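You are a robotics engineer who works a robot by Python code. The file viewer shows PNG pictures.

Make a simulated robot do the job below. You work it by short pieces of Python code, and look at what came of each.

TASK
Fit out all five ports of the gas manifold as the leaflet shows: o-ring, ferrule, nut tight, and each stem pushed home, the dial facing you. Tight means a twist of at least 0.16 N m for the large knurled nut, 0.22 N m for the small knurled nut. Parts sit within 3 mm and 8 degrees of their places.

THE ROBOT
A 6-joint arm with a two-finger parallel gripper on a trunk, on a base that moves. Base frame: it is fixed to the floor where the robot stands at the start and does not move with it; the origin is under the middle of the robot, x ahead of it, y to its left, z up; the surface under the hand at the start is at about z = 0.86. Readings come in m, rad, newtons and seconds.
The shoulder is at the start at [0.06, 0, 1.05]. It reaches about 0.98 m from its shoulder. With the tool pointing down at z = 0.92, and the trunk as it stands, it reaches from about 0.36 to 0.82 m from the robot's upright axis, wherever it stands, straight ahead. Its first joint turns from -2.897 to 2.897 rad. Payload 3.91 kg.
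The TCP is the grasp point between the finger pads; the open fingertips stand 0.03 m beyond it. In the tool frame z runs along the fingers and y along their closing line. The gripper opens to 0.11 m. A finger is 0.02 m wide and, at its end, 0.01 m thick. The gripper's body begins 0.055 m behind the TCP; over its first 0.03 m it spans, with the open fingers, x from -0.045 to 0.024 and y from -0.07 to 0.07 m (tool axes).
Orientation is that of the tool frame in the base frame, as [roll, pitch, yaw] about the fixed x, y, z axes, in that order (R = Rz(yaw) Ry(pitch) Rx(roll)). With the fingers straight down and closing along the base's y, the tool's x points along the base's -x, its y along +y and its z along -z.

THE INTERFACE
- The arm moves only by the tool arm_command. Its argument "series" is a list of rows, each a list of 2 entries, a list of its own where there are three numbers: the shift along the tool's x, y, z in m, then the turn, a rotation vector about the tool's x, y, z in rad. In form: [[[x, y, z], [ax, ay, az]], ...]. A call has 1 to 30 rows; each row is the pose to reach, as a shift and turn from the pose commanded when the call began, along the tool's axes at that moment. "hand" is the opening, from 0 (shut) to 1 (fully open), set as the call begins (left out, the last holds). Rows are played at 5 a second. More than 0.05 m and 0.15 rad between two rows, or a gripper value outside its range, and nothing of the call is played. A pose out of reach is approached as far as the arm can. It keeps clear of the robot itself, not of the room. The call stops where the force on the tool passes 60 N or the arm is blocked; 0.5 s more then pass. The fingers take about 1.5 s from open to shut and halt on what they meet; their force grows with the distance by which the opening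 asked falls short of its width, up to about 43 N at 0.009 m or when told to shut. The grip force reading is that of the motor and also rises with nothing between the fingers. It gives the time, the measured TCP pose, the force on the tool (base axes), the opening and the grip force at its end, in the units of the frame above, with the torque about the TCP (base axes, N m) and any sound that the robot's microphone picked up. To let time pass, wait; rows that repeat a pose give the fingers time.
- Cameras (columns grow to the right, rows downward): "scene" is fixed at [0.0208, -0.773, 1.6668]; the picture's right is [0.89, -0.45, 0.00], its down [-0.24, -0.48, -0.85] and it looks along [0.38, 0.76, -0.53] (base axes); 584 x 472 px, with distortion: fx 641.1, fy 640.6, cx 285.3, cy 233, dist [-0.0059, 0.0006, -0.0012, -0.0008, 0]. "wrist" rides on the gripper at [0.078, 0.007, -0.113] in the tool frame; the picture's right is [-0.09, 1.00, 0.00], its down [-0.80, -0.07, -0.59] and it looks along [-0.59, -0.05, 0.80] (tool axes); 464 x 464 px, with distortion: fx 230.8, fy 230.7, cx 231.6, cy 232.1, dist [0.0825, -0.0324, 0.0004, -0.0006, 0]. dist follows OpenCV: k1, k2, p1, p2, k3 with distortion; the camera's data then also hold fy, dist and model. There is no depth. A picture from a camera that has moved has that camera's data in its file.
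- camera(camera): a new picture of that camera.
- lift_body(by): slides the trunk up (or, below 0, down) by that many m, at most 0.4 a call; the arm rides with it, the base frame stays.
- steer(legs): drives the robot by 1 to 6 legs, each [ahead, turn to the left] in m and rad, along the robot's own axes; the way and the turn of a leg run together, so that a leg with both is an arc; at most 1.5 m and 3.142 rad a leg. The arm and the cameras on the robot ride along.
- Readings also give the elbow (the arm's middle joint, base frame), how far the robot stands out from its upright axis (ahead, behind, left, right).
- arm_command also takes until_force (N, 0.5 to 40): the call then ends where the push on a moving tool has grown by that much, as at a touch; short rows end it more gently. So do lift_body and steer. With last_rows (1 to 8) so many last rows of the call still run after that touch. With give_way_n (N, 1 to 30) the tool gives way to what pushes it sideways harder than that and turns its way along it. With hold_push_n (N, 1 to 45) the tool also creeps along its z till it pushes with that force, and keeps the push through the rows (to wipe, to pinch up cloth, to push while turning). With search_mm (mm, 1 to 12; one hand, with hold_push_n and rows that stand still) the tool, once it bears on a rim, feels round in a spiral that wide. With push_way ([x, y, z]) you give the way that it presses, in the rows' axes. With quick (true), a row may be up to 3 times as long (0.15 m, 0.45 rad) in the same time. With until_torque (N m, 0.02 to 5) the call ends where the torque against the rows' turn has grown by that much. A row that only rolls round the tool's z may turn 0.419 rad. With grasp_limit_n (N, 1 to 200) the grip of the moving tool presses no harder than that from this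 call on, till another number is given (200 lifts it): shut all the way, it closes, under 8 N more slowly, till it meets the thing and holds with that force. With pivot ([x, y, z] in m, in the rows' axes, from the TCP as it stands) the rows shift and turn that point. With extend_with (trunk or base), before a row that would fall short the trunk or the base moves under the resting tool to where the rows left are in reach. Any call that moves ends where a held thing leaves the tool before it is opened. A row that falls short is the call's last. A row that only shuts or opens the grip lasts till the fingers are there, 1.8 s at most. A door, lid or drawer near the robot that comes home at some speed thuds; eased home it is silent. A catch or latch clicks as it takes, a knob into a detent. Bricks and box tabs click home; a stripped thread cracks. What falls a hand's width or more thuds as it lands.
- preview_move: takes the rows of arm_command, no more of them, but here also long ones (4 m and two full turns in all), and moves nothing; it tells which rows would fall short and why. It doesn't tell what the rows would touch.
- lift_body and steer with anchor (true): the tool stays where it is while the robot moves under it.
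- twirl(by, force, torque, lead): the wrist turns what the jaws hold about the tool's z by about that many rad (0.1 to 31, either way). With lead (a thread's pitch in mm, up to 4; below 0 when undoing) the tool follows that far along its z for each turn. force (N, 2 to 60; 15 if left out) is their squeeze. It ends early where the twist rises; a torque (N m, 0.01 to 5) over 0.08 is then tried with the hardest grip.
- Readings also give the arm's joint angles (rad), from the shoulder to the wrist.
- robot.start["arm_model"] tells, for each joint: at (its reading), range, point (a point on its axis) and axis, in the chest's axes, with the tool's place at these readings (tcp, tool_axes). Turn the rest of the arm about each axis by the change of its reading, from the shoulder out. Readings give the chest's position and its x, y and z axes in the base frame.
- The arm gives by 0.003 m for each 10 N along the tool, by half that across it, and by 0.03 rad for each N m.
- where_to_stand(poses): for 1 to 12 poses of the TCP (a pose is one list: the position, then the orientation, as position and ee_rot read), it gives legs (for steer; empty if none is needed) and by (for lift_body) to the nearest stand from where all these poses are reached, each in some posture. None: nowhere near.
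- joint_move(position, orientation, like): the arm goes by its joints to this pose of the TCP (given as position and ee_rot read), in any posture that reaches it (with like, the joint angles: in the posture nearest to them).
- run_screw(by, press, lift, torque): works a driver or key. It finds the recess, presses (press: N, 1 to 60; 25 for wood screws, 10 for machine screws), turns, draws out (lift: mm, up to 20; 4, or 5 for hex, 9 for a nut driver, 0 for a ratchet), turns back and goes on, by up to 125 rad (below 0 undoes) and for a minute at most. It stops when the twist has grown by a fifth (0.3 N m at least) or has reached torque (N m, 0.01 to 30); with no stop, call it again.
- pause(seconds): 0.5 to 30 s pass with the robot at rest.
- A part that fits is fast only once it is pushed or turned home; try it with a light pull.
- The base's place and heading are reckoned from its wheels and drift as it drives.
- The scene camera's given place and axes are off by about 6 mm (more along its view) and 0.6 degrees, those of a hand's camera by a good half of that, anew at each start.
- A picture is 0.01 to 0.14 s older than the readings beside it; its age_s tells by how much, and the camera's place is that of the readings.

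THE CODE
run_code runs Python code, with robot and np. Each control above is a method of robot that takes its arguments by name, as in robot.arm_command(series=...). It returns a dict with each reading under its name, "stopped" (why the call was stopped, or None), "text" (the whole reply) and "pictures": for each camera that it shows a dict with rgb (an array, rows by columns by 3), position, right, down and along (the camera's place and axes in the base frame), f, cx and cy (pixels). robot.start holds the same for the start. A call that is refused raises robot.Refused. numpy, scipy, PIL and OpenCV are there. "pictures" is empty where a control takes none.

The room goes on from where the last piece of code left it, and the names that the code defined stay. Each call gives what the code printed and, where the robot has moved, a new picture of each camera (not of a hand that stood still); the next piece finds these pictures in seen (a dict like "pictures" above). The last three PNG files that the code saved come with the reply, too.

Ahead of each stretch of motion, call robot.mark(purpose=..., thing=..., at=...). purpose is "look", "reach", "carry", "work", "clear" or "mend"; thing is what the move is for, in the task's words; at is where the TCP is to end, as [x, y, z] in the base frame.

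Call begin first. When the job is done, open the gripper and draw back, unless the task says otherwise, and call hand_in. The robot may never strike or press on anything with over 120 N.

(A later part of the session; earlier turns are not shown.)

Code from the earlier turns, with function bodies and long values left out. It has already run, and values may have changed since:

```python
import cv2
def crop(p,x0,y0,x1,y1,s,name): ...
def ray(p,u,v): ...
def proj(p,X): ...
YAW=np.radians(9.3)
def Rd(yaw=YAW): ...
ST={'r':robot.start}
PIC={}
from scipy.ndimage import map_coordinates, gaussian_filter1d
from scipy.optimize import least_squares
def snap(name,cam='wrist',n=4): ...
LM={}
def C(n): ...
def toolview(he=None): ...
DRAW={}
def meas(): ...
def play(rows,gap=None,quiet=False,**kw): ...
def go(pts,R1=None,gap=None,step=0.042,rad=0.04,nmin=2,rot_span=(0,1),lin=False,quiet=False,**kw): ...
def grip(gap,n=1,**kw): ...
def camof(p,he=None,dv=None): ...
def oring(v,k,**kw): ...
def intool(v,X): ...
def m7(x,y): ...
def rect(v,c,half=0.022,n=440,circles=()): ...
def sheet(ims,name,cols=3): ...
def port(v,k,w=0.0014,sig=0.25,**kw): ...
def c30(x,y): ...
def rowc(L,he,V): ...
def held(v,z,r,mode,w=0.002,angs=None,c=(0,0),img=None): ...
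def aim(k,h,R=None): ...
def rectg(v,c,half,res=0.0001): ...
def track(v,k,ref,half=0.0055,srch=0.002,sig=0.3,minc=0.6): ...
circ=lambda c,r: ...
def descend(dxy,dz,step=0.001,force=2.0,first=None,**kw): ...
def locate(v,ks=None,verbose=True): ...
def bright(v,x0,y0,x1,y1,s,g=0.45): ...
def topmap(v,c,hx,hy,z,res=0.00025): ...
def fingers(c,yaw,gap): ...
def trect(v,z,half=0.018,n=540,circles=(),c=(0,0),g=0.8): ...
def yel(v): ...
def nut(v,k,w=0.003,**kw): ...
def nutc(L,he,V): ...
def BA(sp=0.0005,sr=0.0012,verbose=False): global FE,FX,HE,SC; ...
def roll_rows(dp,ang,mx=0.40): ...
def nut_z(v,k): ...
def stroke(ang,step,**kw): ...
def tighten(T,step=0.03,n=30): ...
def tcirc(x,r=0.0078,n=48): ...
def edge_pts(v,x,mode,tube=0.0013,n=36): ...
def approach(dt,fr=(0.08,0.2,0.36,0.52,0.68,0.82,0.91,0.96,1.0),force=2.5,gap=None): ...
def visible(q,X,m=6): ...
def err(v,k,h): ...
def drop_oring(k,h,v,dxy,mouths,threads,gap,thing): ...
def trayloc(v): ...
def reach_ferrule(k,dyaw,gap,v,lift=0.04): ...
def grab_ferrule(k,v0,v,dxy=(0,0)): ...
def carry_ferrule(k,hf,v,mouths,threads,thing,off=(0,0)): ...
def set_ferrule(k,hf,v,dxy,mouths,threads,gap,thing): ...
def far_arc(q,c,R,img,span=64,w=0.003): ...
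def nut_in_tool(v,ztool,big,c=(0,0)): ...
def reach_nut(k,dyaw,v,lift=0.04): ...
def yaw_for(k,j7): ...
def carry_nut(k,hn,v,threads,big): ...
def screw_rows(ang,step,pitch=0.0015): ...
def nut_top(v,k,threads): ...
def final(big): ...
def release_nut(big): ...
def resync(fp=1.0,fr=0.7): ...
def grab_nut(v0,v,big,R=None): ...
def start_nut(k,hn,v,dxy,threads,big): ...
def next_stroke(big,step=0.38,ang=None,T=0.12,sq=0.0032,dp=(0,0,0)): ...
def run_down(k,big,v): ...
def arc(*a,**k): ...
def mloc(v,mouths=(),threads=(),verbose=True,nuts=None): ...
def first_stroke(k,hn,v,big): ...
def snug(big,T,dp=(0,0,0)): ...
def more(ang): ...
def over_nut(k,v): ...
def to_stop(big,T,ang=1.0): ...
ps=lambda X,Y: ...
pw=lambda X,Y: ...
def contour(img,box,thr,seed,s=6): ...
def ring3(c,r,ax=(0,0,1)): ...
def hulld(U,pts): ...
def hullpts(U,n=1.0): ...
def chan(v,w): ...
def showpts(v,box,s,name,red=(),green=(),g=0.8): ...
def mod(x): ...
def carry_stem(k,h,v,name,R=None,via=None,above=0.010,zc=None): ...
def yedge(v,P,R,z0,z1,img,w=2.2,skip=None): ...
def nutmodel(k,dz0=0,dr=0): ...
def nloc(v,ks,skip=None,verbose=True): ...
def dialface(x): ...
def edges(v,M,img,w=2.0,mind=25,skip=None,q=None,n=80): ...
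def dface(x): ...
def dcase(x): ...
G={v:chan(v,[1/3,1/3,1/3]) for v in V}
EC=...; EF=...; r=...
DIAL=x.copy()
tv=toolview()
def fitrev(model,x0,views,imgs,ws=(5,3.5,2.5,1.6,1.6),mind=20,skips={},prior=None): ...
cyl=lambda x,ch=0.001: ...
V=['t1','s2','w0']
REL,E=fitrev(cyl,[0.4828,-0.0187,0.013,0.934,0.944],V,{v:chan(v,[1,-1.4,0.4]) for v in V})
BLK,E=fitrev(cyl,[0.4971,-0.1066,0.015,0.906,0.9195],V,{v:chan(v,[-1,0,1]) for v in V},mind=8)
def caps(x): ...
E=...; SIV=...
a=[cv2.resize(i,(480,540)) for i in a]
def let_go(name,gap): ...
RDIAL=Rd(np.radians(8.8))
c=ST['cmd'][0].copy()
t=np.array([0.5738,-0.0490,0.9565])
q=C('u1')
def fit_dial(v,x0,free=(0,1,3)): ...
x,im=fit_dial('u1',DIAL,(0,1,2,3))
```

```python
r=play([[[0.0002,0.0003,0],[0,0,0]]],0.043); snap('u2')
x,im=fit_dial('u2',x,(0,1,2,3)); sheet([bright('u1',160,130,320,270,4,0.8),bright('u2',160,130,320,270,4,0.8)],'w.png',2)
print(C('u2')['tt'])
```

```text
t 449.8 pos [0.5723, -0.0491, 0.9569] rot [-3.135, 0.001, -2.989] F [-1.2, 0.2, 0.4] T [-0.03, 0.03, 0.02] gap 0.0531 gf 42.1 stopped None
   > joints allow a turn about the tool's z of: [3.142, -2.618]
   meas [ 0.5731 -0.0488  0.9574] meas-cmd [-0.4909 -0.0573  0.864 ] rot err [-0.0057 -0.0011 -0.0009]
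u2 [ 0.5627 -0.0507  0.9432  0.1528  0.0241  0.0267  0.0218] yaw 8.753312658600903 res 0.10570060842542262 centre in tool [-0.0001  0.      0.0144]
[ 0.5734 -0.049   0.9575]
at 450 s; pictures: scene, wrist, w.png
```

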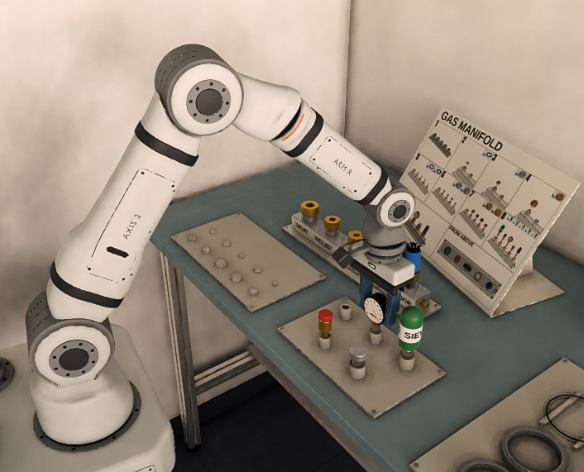

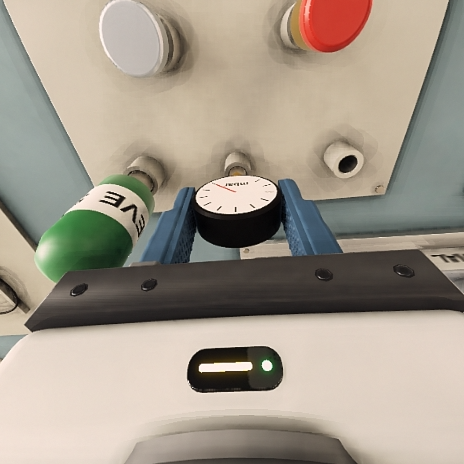

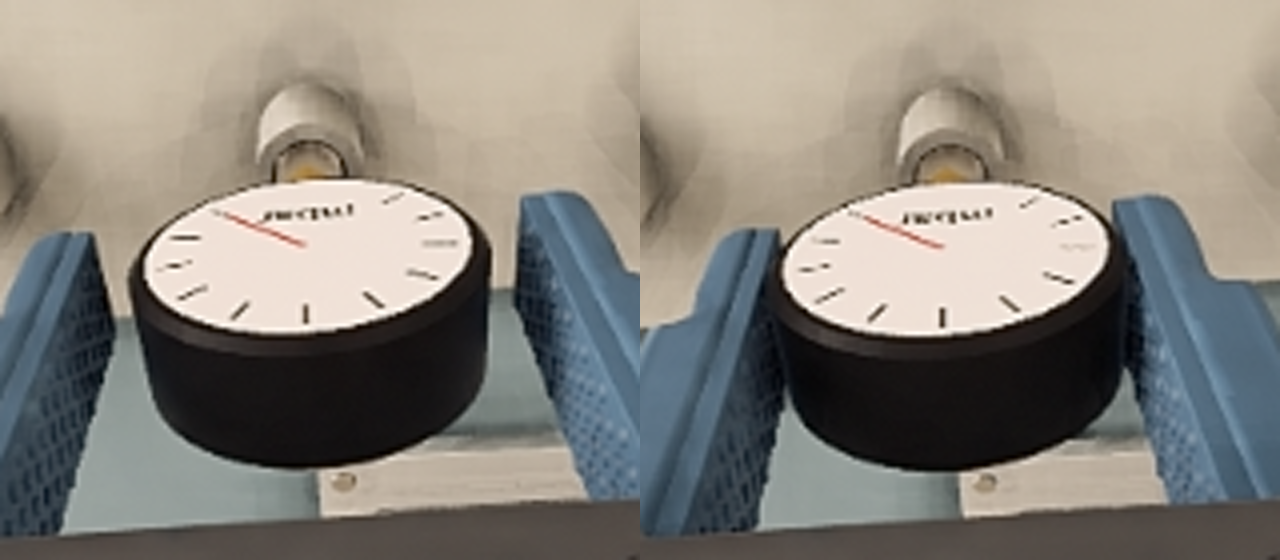

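```python
ax=np.r_[x[:2]+np.array([np.cos(x[3]),np.sin(x[3])])*x[6]/2,0.866]
hd=intool('u2',ax); print(hd); DIAL2=x.copy()
def over(v,k,h,rs,ks,skip,box=None):
    x=nloc(v,ks,skip=skip); e=err(v,k,h); q=C(v)
    tip=proj(toolview(),ring3(h,rs)); hole=proj(q,ring3(LM['p%d'%k]+[0,0,0.012],rs+0.0011))
    u=np.round(tip.mean(0)).astype(int); d=17 if rs<0.008 else 22; box=(u[0]-d,u[1]-d-2,u[0]+d,u[1]+d-6); s=306//d
    a=showpts(v,box,s,None); b=showpts(v,box,s,None,[tip],[hole]); sheet([a,b],'w2.png',2)
    showpts(v,(90,100,390,230),4,'w.png',list(DRAW[v].values()))
    return e
e=carry_stem(3,hd,'u3','dial stem',Rd(np.radians(8.95)))
e=over('u3',3,hd,0.00635,(1,2,3,4),lambda u: 180<u[0]<295 and u[1]>172)
```

```text
[-0.0001  0.0004  0.0915]
t 452.6 pos [0.6735, 0.1787, 1.0429] rot [-3.135, 0.001, -2.989] F [-0.1, -0.4, -0.9] T [0.0, -0.01, 0.02] gap 0.0531 gf 42.8 stopped None
   > joints allow a turn about the tool's z of: [2.793, -3.142]
   meas [0.6739 0.1785 1.0432] meas-cmd [ 0.8991 -0.069   0.0815] rot err [-0.0053 -0.0018 -0.004 ]
code86:10: RuntimeWarning: invalid value encountered in scalar divide
  ww=np.clip(s-0.6*s[i],0,None)*(abs(np.arange(61)-i)<12); uv.append(proj(q,c+(rr*ww).sum()/ww.sum()*dd)[0])
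u3 ['n1'] corr [-0.0004  0.     -0.0001 -0.      0.0002  0.0002] tcp [0.6733 0.1787 1.043 ] res [ 0.  -0.4]
error mm [ 0.45 -0.34 21.94] | tcp-cmd [ 0.29  0.06 -0.05]
u3 {1: 74, 2: 89, 3: 67, 4: 114} corr mm [-0.33 -0.25 -0.92  0.26  0.32  0.94 -1.18 -0.19] sd px 0.13 tcp [0.6734 0.1784 1.0422]
error mm [ 0.5  -0.57 21.1 ] | tcp-cmd [ 0.35 -0.2  -0.9 ]
at 453 s; pictures: scene, wrist, w2.png, w.png
```

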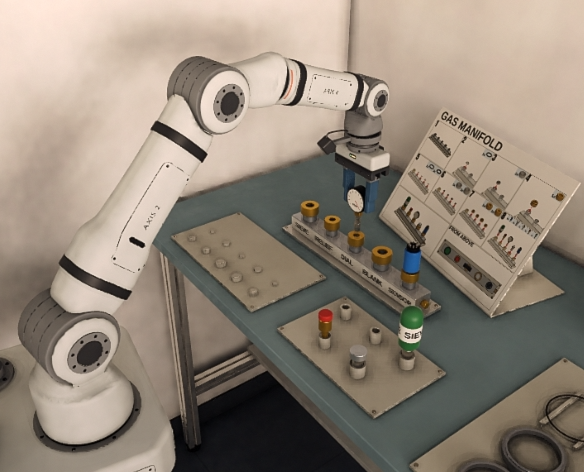

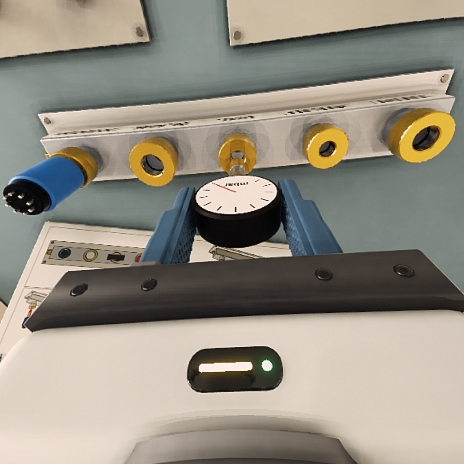

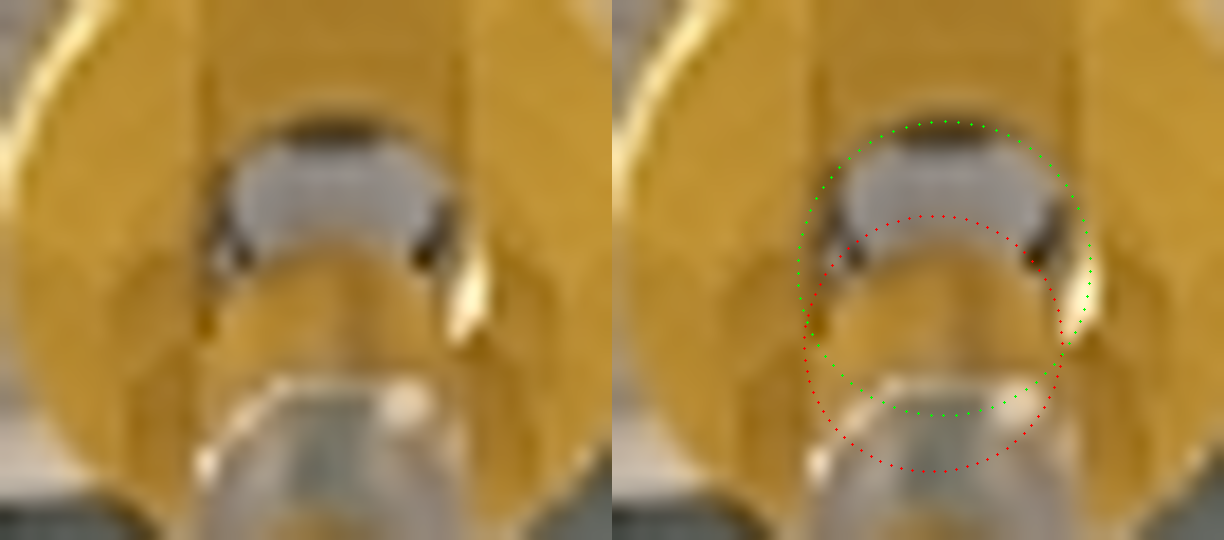

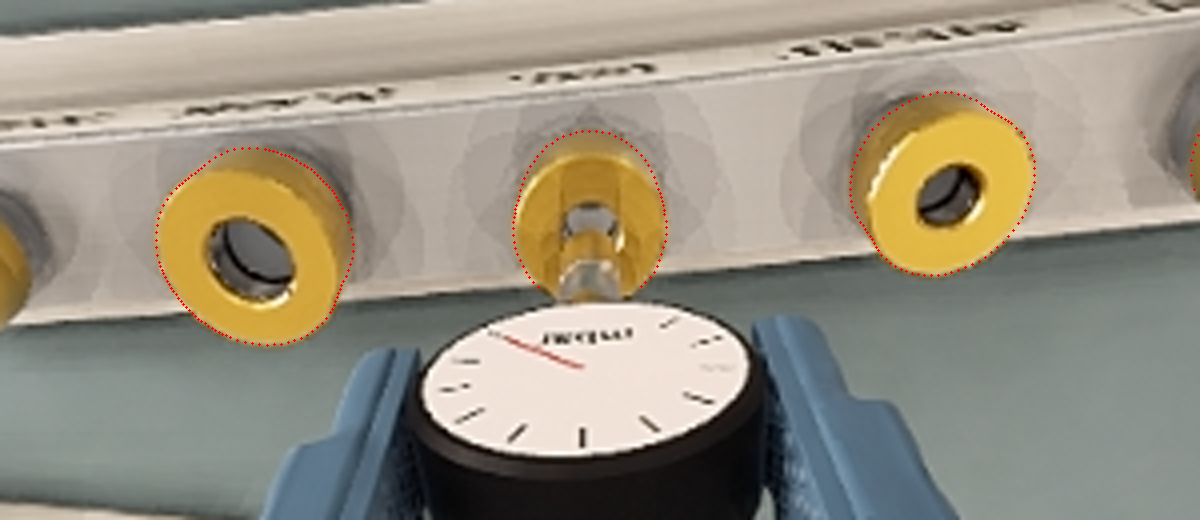

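```python
def insert(k,h,dxy,v,name,push=22):
    r=descend(dxy,0.040,step=0.003,first=[0.002,0.005,0.0075,0.0095,0.0112,0.013,0.015],force=5)
    m,Rm=meas(); d=(m+Rm@h-LM['p%d'%k]); print('tip mm',np.round(d*1000,1))
    if d[2]>-0.009: snap(v); print('NOT in'); return False
    P=LM['p%d'%k]; robot.mark(purpose='work',thing=name,at=[float(P[0]),float(P[1]),float(P[2]-0.0255+h[2])])
    r=play([[[0,0,0],[0,0,0]]]*8,hold_push_n=push); snap(v)
    m,Rm=meas(); d=(m+Rm@h-LM['p%d'%k]); print('tip mm',np.round(d*1000,1)); return 'snap' in r['text']
ok=insert(3,hd,(-0.00075,0.00035),'u4','dial stem'); print(ok)
x=nloc('u4',(1,2,4)); e=err('u4',3,hd)
snap('s4','scene',n=8); crop(PIC['s4'],320,180,440,300,8,'s.png')
crop(PIC['u4'],160,120,320,260,6,'w.png')
```

```text
t 456.3 pos [0.6731, 0.18, 1.0028] rot [-3.135, 0.001, -2.989] F [-0.8, -0.1, -1.7] T [-0.05, 0.06, 0.01] gap 0.0531 gf 42.1 stopped None
   > joints allow a turn about the tool's z of: [2.793, -3.142]
   meas [0.6734 0.1798 1.0033] meas-cmd [1.1067 0.8623 0.2008] rot err [-0.0054 -0.0013 -0.0038]
tip mm [  0.5   0.7 -17.8]
t 458.1 pos [0.6727, 0.1797, 0.9944] rot [-3.135, 0.004, -2.989] F [0.1, 2.5, 19.8] T [-0.09, 0.07, -0.01] gap 0.0531 gf 43.1 stopped None
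   > mean force: [1.22, 1.7, 12.78]
   > joints allow a turn about the tool's z of: [2.793, -3.142]
   > heard: snap
   meas [0.6723 0.1797 0.9944] meas-cmd [0. 0. 0.] rot err [-0.0053 -0.0058 -0.0044]
tip mm [ -0.2   0.6 -26.7]
True
u4 {1: 32, 2: 71, 4: 78} corr mm [ 0.16 -0.26 -0.54  0.3   0.06  0.77 -1.02 -0.14] sd px 0.11 tcp [0.6723 0.1793 0.9937]
error mm [ -0.14   0.26 -27.38] | tcp-cmd [ 0.03 -0.43 -0.73]
at 458 s; pictures: scene, wrist, s.png, w.png
```

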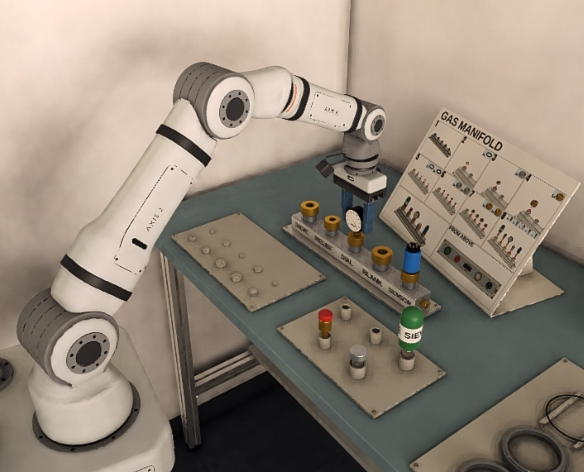

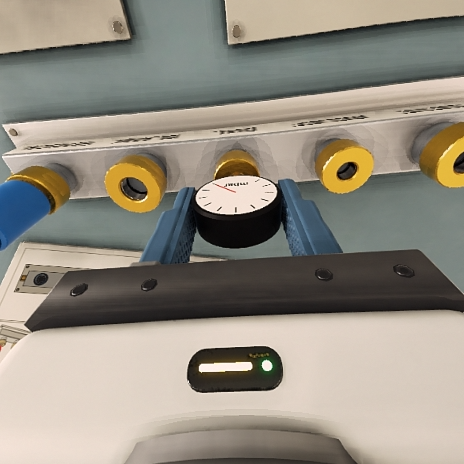

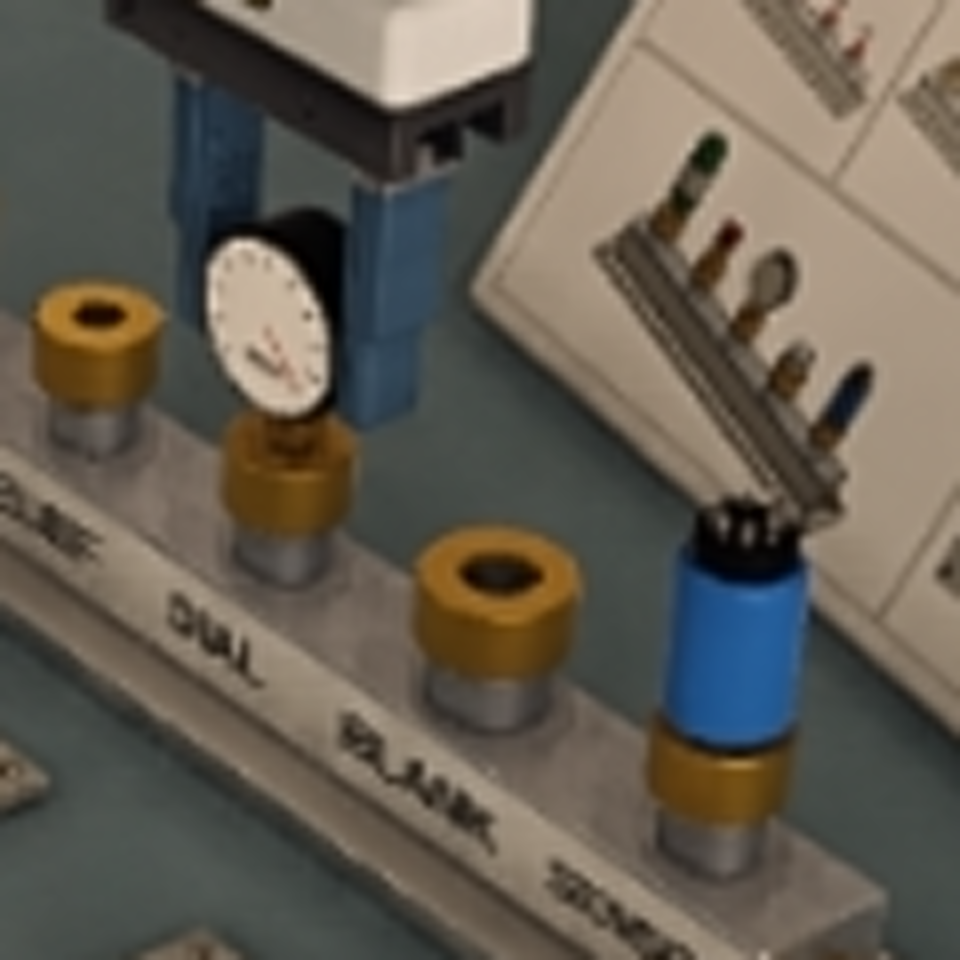

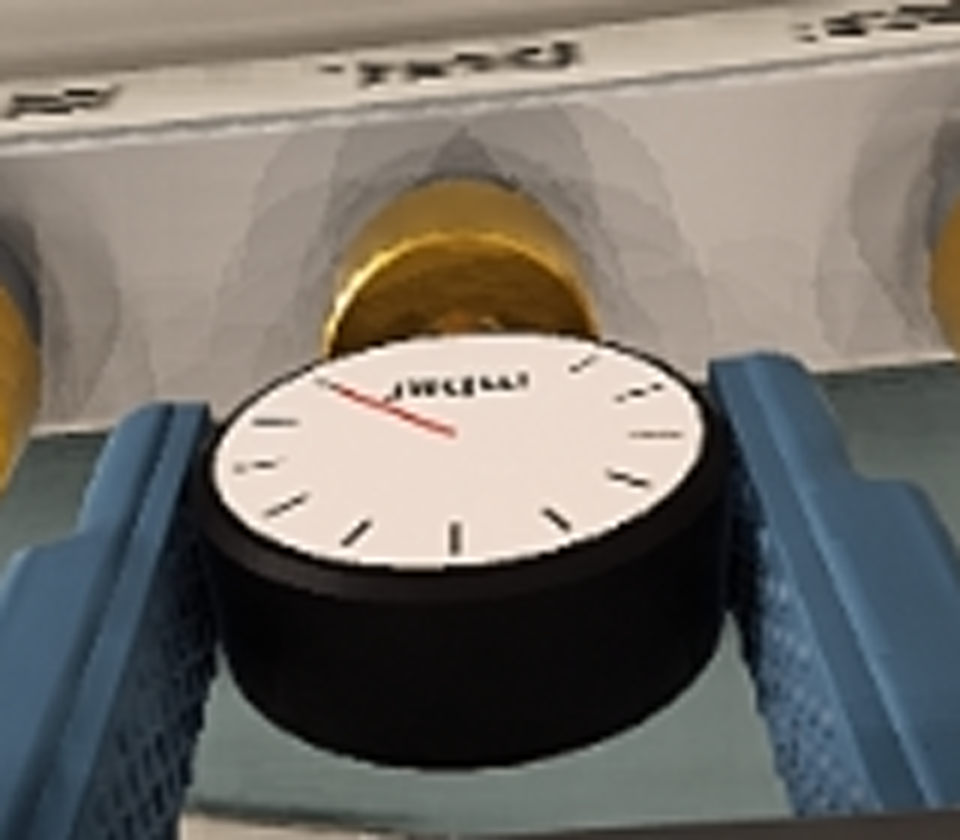

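```python
def light_pull():
    m0,_=meas(); F=ST['r']['wrist_force'][2]; d=(F+4.0)/1900
    r=play([[[0,0,-float(d*f)],[0,0,0]] for f in (0.2,0.5,0.8,1,1,1)],quiet=True); m,_=meas()
    print('pull',r['mean force'],'rise mm',round((m[2]-m0[2])*1000,1)); return m[2]-m0[2]<0.0015
assert light_pull()
let_go('dial stem',0.066)
c=ST['cmd'][0].copy(); t=np.array([0.5858,-0.1285,0.965]); print(c)
robot.mark(purpose='reach',thing='sieve stem',at=list(map(float,t)))
go([[c[0],c[1],1.066],[t[0],t[1],1.066],t],Rd(),gap=0.060,rad=0.032,step=0.04,rot_span=(0.2,0.7))
snap('v1'); q=C('v1'); print(q['tt'])
crop(PIC['v1'],160,110,320,270,5,'w.png')
```

```text
pull [2.46, 1.53, -3.5] rise mm 0.2
[0.6723 0.1783 0.9968]
t 464.1 pos [0.5858, -0.13, 0.9647] rot [-3.141, 0.0, -2.98] F [0.1, 0.2, -0.6] T [0.02, 0.0, 0.03] gap 0.0597 gf 0.0 stopped None
   > joints allow a turn about the tool's z of: [3.316, -2.618]
   meas [ 0.5863 -0.1294  0.9647] meas-cmd [ 0.538  -0.8667 -0.2896] rot err [-0.0002  0.0002 -0.0015]
[ 0.5861 -0.129   0.9642]
at 464 s; pictures: scene, wrist, w.png
```

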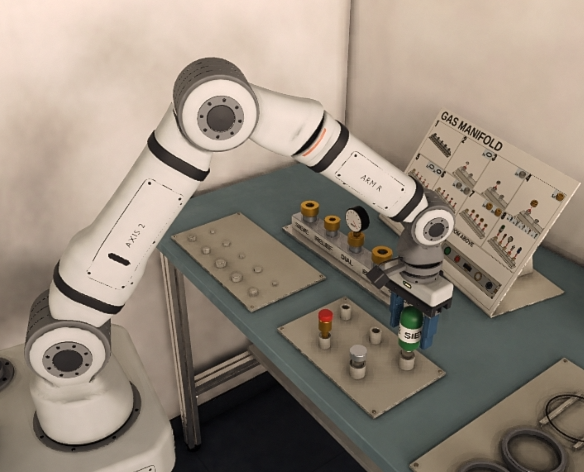

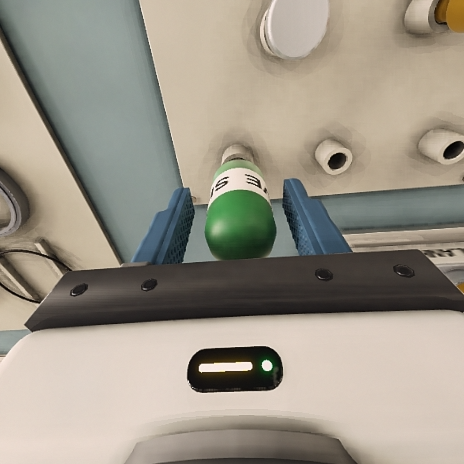

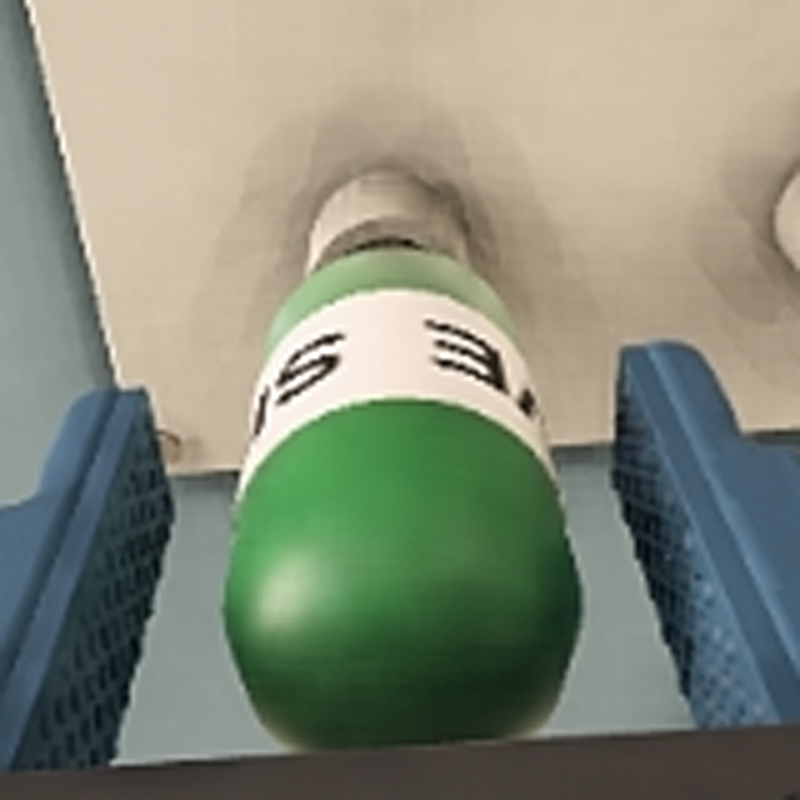

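```python
def fit_xy(v,model,x0,img,skip,mind=20):
    x=np.array(x0,float); q=C(v)
    for w in (4,2.5,1.6):
        E=edges(v,model(x),img,w,mind,skip)
        r=least_squares(lambda y: hulld(proj(q,model(np.r_[y,x[2:]])),E),x[:2],loss='soft_l1',f_scale=0.3,x_scale=0.001); x[:2]=r.x
    n=intool(v,[x[0],x[1],x[4]]); print(v,x,'res',round(np.median(abs(r.fun)),2),len(E),'in tool',n)
    return x,n,showpts(v,(160,110,320,270),4,None,[E],[hullpts(proj(q,model(x)))])
grn=lambda v: chan(v,[-0.7,1,-0.3])
x,n,im1=fit_xy('v1',caps,SIV,grn('v1'),lambda u:u[1]>232)
r=play([[[float(np.clip(n[0]*0.6,-0.002,0.002)),float(np.clip(n[1]*0.8,-0.002,0.002)),0],[0,0,0]]],0.027); snap('v2')
x,n,im2=fit_xy('v2',caps,x,grn('v2'),lambda u:u[1]>185); sheet([im1,im2],'w.png',2); print(C('v2')['tt'])
```

```text
v1 [ 0.5843 -0.1277  0.0188  0.924   0.9756] res 0.26 21 in tool [ 0.0016  0.0016 -0.0114]
t 465.0 pos [0.5846, -0.1267, 0.9646] rot [-3.141, 0.0, -2.98] F [0.3, -0.8, 0.2] T [-0.01, -0.01, 0.01] gap 0.0374 gf 42.7 stopped None
   > joints allow a turn about the tool's z of: [3.316, -2.618]
   meas [ 0.5856 -0.1266  0.965 ] meas-cmd [ 0.9474  0.7508 -0.0291] rot err [-0.0006 -0.0013 -0.    ]
v2 [ 0.5859 -0.1273  0.0188  0.924   0.9756] res 0.05 10 in tool [-0.0001 -0.0006 -0.0105]
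[ 0.5857 -0.1267  0.9651]
at 465 s; pictures: scene, wrist, w.png
```

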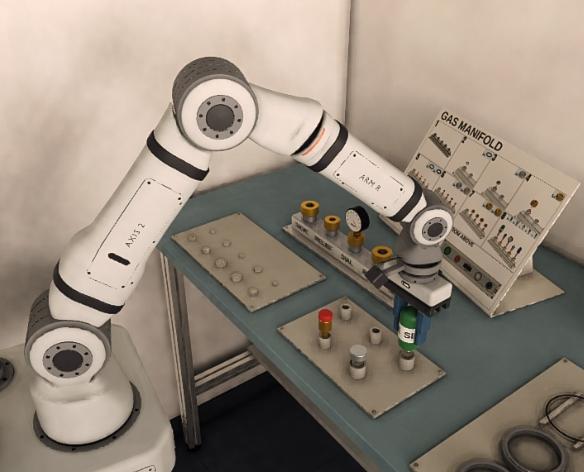

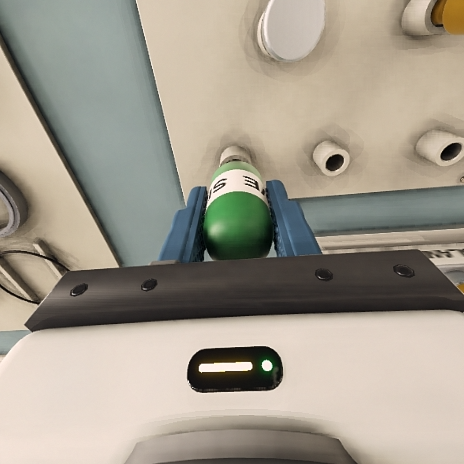

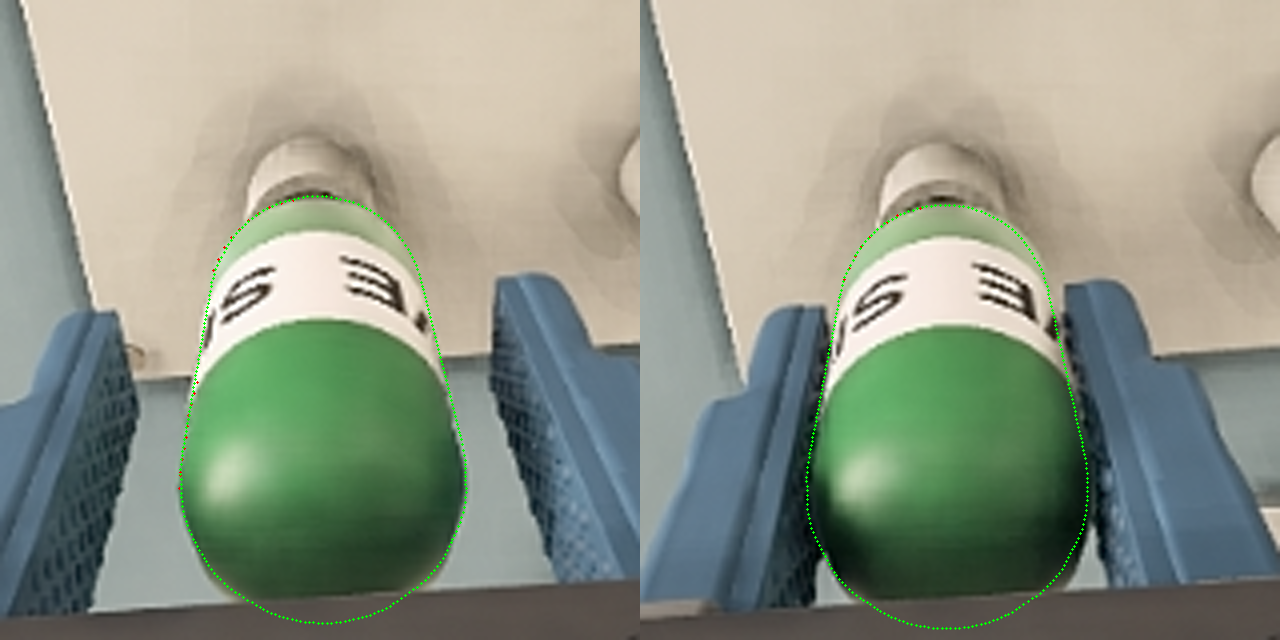

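```python
hv=np.array([0.0,-0.0001,0.0982])
import warnings; warnings.filterwarnings('ignore')
e=carry_stem(1,hv,'v3','sieve stem',via=[(0.606,0.21)])
e=over('v3',1,hv,0.00952,(1,2),lambda u: 205<u[0]<270 and u[1]>158)
```

```text
t 469.8 pos [0.6489, 0.3375, 1.0491] rot [-3.141, -0.001, -2.98] F [-1.0, 0.5, -1.9] T [-0.01, -0.01, 0.02] gap 0.0373 gf 43.2 stopped None
   > joints allow a turn about the tool's z of: [2.618, -3.316]
   meas [0.6491 0.3376 1.0494] meas-cmd [ 0.9327  0.4174 -0.4326] rot err [ 0.0004  0.0013 -0.0017]
v3 no landmarks
error mm [ 0.2   0.45 21.91] | tcp-cmd [ 0.35  0.32 -0.09]
v3 {1: 49, 2: 87} corr mm [-0.6  -0.15 -0.62  0.03  0.26  0.2  -0.58 -0.14] sd px 0.15 tcp [0.6479 0.3374 1.0491]
error mm [-0.43  0.3  21.29] | tcp-cmd [-0.25  0.17 -0.71]
at 470 s; pictures: scene, wrist, w2.png, w.png
```

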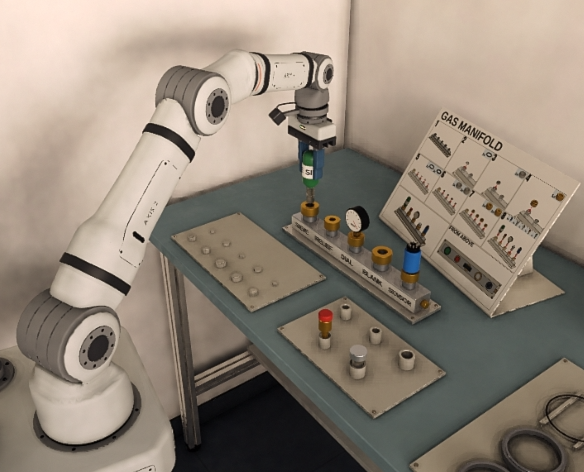

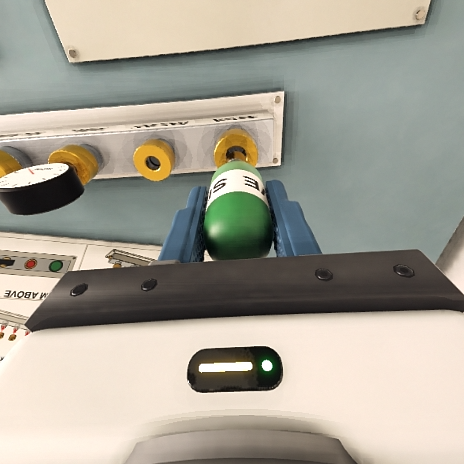

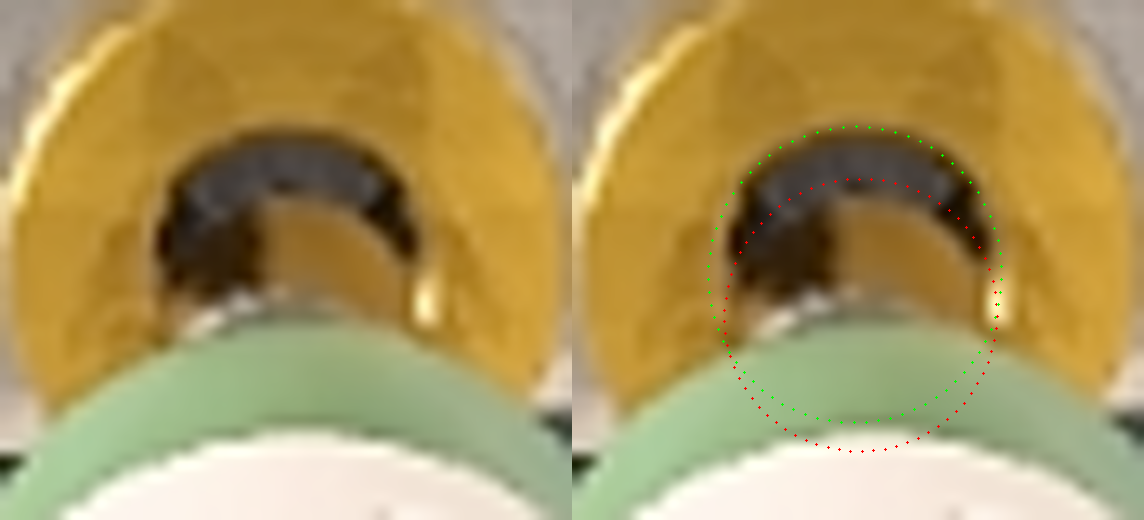

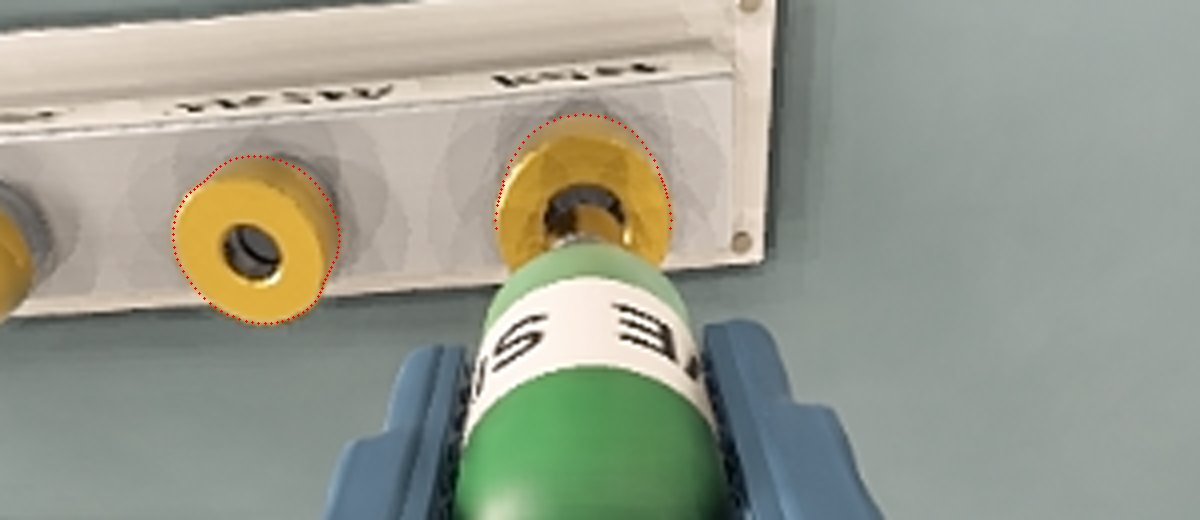

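```python
ok=insert(1,hv,(0.0002,-0.00035),'v4','sieve stem'); print(ok)
x=nloc('v4',(1,2),skip=lambda u: 190<u[0]<285 and u[1]>165); e=err('v4',1,hv)
snap('s5','scene',n=8); crop(PIC['s5'],270,140,390,260,8,'s.png')
sheet([bright('v3',160,110,320,270,4,0.8),bright('v4',160,110,320,270,4,0.8)],'w.png',2)
```

```text
t 472.9 pos [0.649, 0.337, 1.0258] rot [3.14, 0.0, -2.98] F [-1.2, -0.1, -1.4] T [0.06, 0.05, -0.02] gap 0.0373 gf 43.0 stopped stopped in row 13: the force on the tool changed by as much as was asked; the commanded pose now lies on the row's line, as far along as the tool got
   > joints allow a turn about the tool's z of: [2.618, -3.316]
   > stopped in row 13: the force on the tool changed by as much as was asked; the commanded pose now lies on the row's line, as far along as the tool got
   meas [0.6491 0.3374 1.0262] meas-cmd [0. 0. 0.] rot err [ 0.002   0.0001 -0.0008]
tip mm [ 0.9  0.3 -1.7]
NOT in
False
v4 {1: 83, 2: 91} corr mm [-1.03 -0.43 -0.7  -0.    0.29 -0.07 -0.68 -0.14] sd px 0.14 tcp [0.6477 0.337  1.0256]
error mm [-0.49  0.01 -2.3 ] | tcp-cmd [-0.61  0.12 -0.62]
at 473 s; pictures: scene, wrist, s.png, w.png
```

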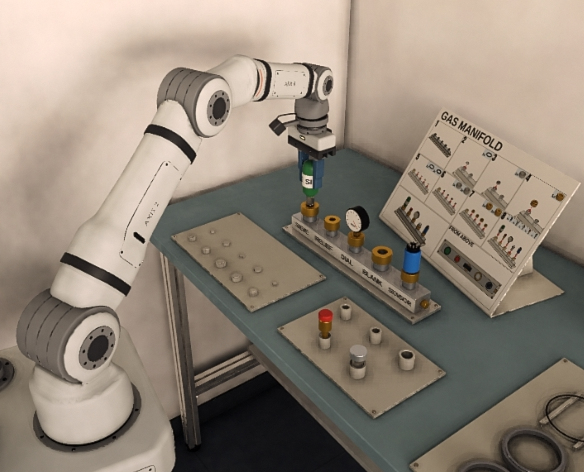

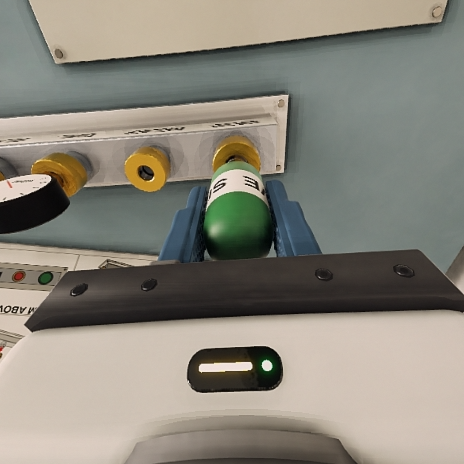

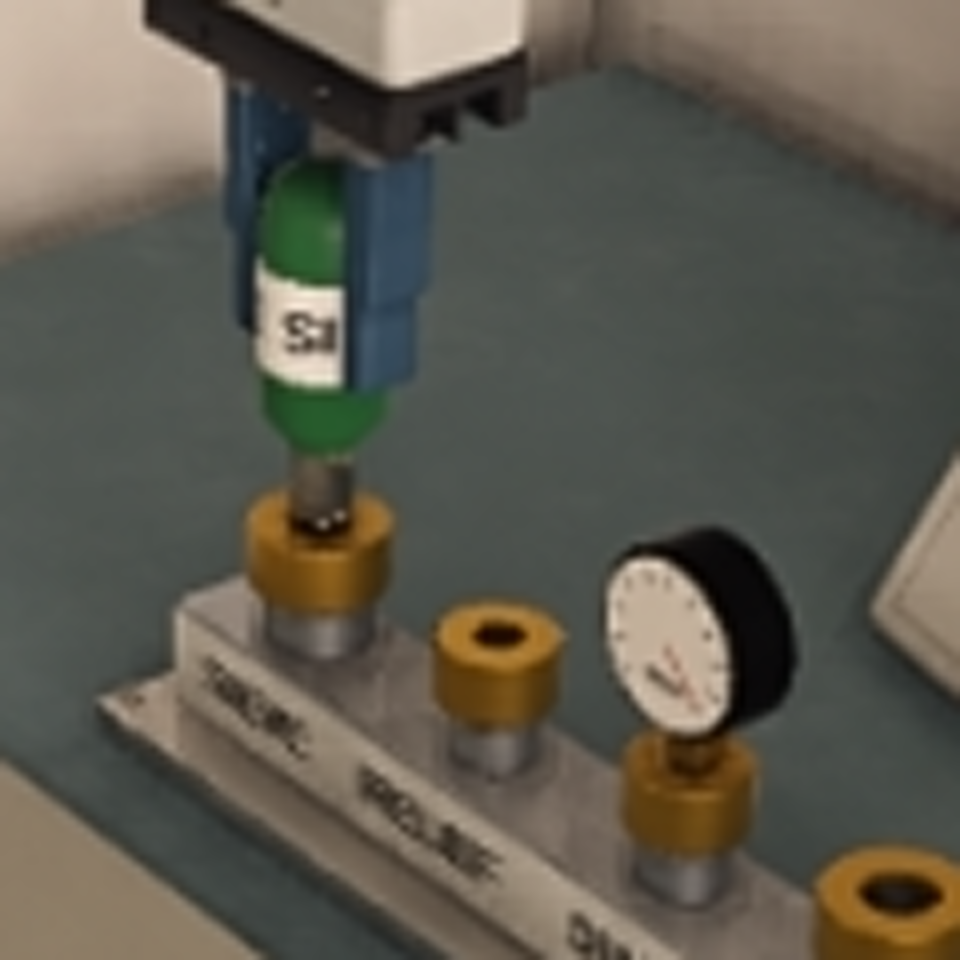

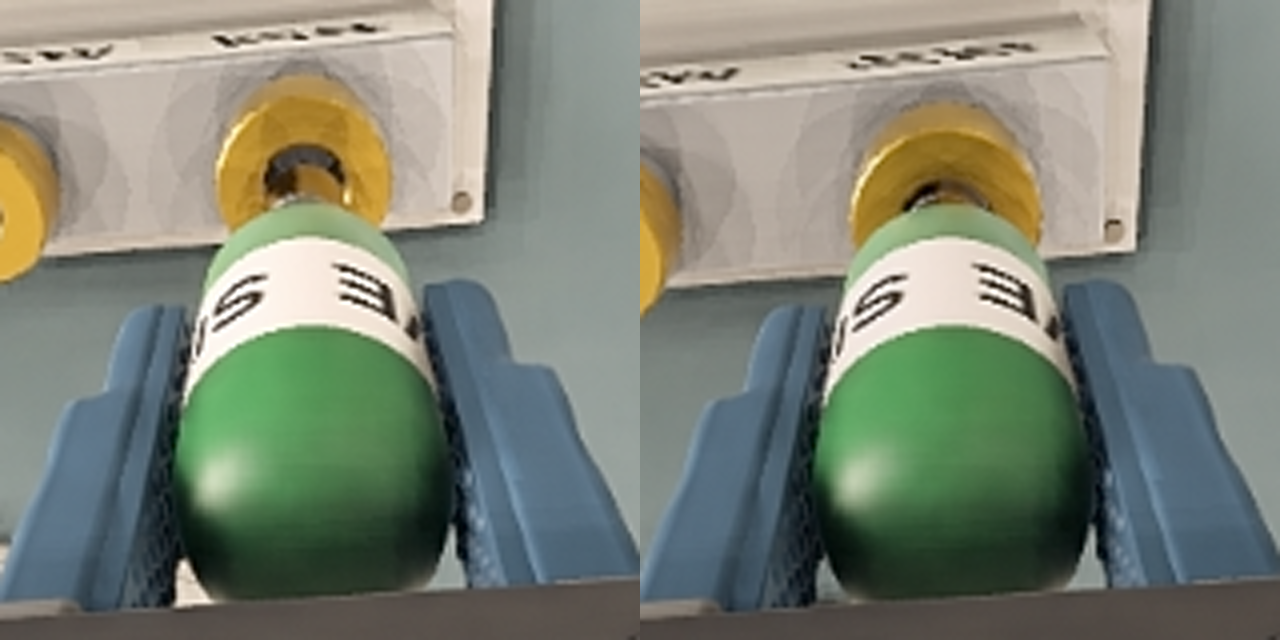

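```python
q=C('v4'); hole=proj(q,ring3(LM['p1']+[0,0,0.012],0.0106)); sh=proj(toolview(),ring3(hv-[0,0,0.0143],0.00952))
box=(214,142,260,178)
sheet([showpts('v4',box,14,None,g=0.7),showpts('v4',box,14,None,[sh],[hole],g=0.7),showpts('v3',box,14,None,g=0.7),showpts('v3',box,14,None,[sh],g=0.7)],'w.png',2)
print(ST['cmd'][0],meas()[0])
```

```text
[0.6484 0.3369 1.0262] [0.6491 0.3374 1.0262]
at 473 s; pictures: w.png
```

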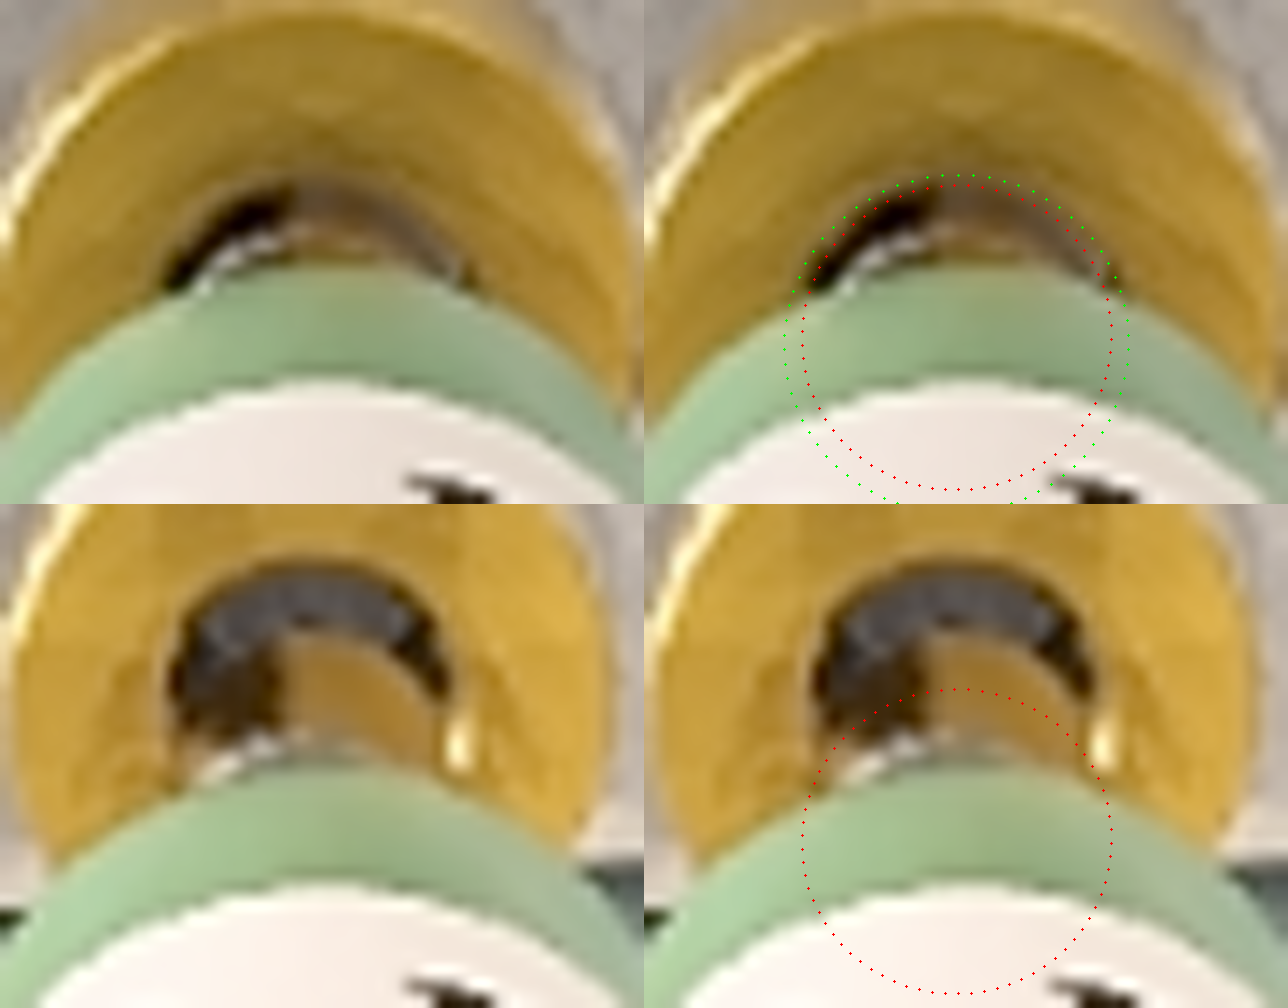

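```python
P=LM['p1']; robot.mark(purpose='work',thing='sieve stem',at=[float(P[0]),float(P[1]),float(P[2]-0.0255+hv[2])])
rows=[[[-0.0009*f,0,0],[0,0,0]] for f in (0.6,1,1,1,1,1,1,1,1,1)]
r=play(rows,hold_push_n=13); print(r['text']); snap('v5')
x=nloc('v5',(1,2),skip=lambda u: 190<u[0]<285 and u[1]>165); e=err('v5',1,hv)
sheet([bright('v4',160,110,320,270,4,0.8),bright('v5',160,110,320,270,4,0.8)],'w.png',2)
```

```text
t 475.4 pos [0.6476, 0.3371, 1.0125] rot [3.136, -0.006, -2.982] F [-3.1, 1.4, 4.8] T [0.09, 0.21, 0.01] gap 0.0373 gf 42.9 stopped None
   > mean force: [-2.12, 1.21, 5.77]
   > joints allow a turn about the tool's z of: [2.618, -3.316]
   meas [0.6483 0.3373 1.0125] meas-cmd [0. 0. 0.] rot err [ 0.0044  0.0063 -0.0016]
clock: 475.4
position: [0.6476, 0.3371, 1.0125]
ee_rot: [3.136, -0.006, -2.982]
wrist_force: [-3.1, 1.4, 4.8]
mean force: [-2.12, 1.21, 5.77]
ft_torque: [0.09, 0.21, 0.01]
finger_gap: 0.0373
gripper_force: 42.9
joint angles: [-0.518, 0.81, 0.0, 1.082, 0.007, 1.253, 0.354]
elbow: [0.3335, 0.1542, 1.2975]
joints allow a turn about the tool's z of: [2.618, -3.316]
trunk travel left (down, up): [-0.475, 0.135]
robot x, y, heading: [-0.0002, 0.0005, -0.007]
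stands out: [0.702, 0.26, 0.396, 0.263]
chest position: [0.0005, 0.0005, 1.0496]
chest axes: [[1.0, 0.0, 0.0004], [0.0, 1.0, 0.0], [-0.0004, 0.0, 1.0]]
v5 {1: 37, 2: 101} corr mm [-0.44 -0.5  -0.08  0.02  0.11 -0.17 -0.88 -0.16] sd px 0.13 tcp [0.6478 0.3371 1.0125]
error mm [ -0.95   0.36 -15.32] | tcp-cmd [-0.46 -0.16  0.04]
at 475 s; pictures: scene, wrist, w.png
```

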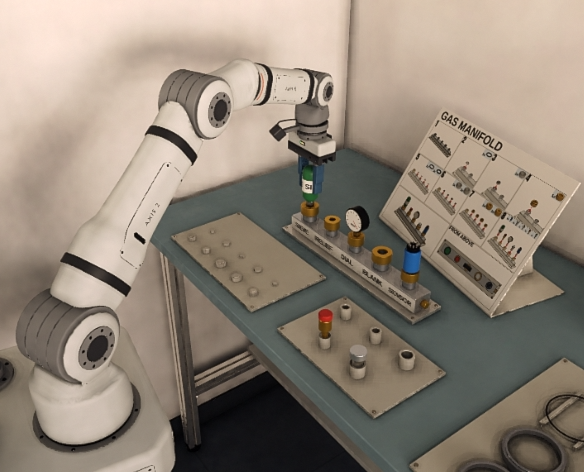

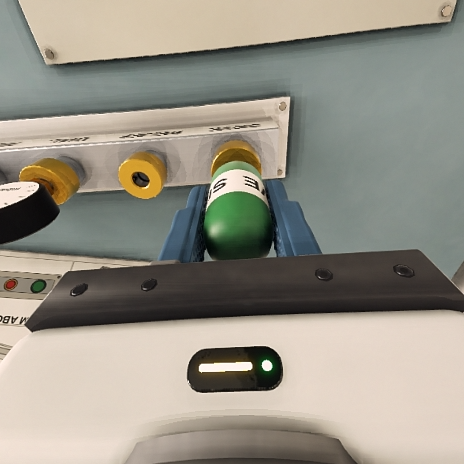

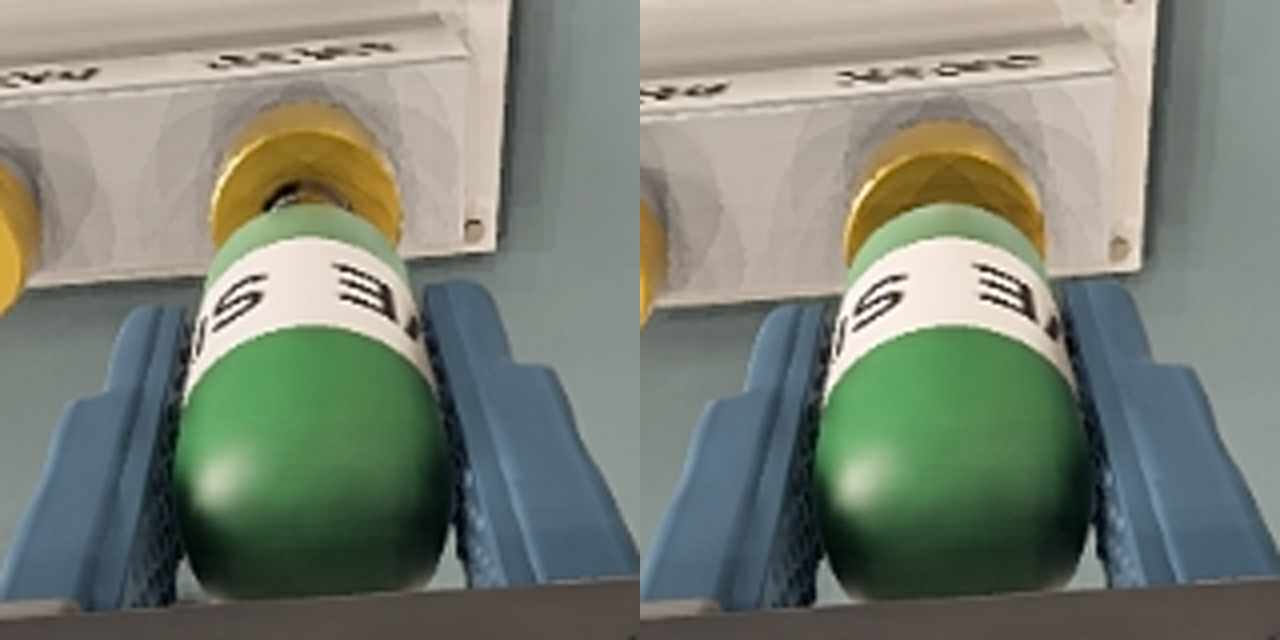

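```python
rows=[[[0.0011*f,0.0004*f,0],[0,0,0]] for f in (0.6,1,1,1,1,1,1,1,1)]
r=play(rows,hold_push_n=22); snap('v6')
x=nloc('v6',(1,2),skip=lambda u: 190<u[0]<285 and u[1]>165); e=err('v6',1,hv)
sheet([bright('v5',160,110,320,270,4,0.8),bright('v6',160,110,320,270,4,0.8)],'w.png',2)
```

```text
t 477.4 pos [0.6465, 0.3366, 1.004] rot [3.138, 0.003, -2.982] F [0.9, 0.1, 19.6] T [-0.06, 0.17, -0.01] gap 0.0373 gf 43.0 stopped None
   > mean force: [-0.26, 0.75, 14.9]
   > joints allow a turn about the tool's z of: [2.618, -3.316]
   > heard: snap
   meas [0.6469 0.3367 1.0033] meas-cmd [0. 0. 0.] rot err [ 0.004  -0.0018 -0.002 ]
v6 {1: 33, 2: 116} corr mm [ 0.15  0.48 -0.43  0.24  0.    0.14 -0.86 -0.14] sd px 0.12 tcp [0.647  0.3369 1.0024]
error mm [ -1.     0.16 -25.43] | tcp-cmd [ 0.15  0.19 -0.83]
at 477 s; pictures: scene, wrist, w.png
```

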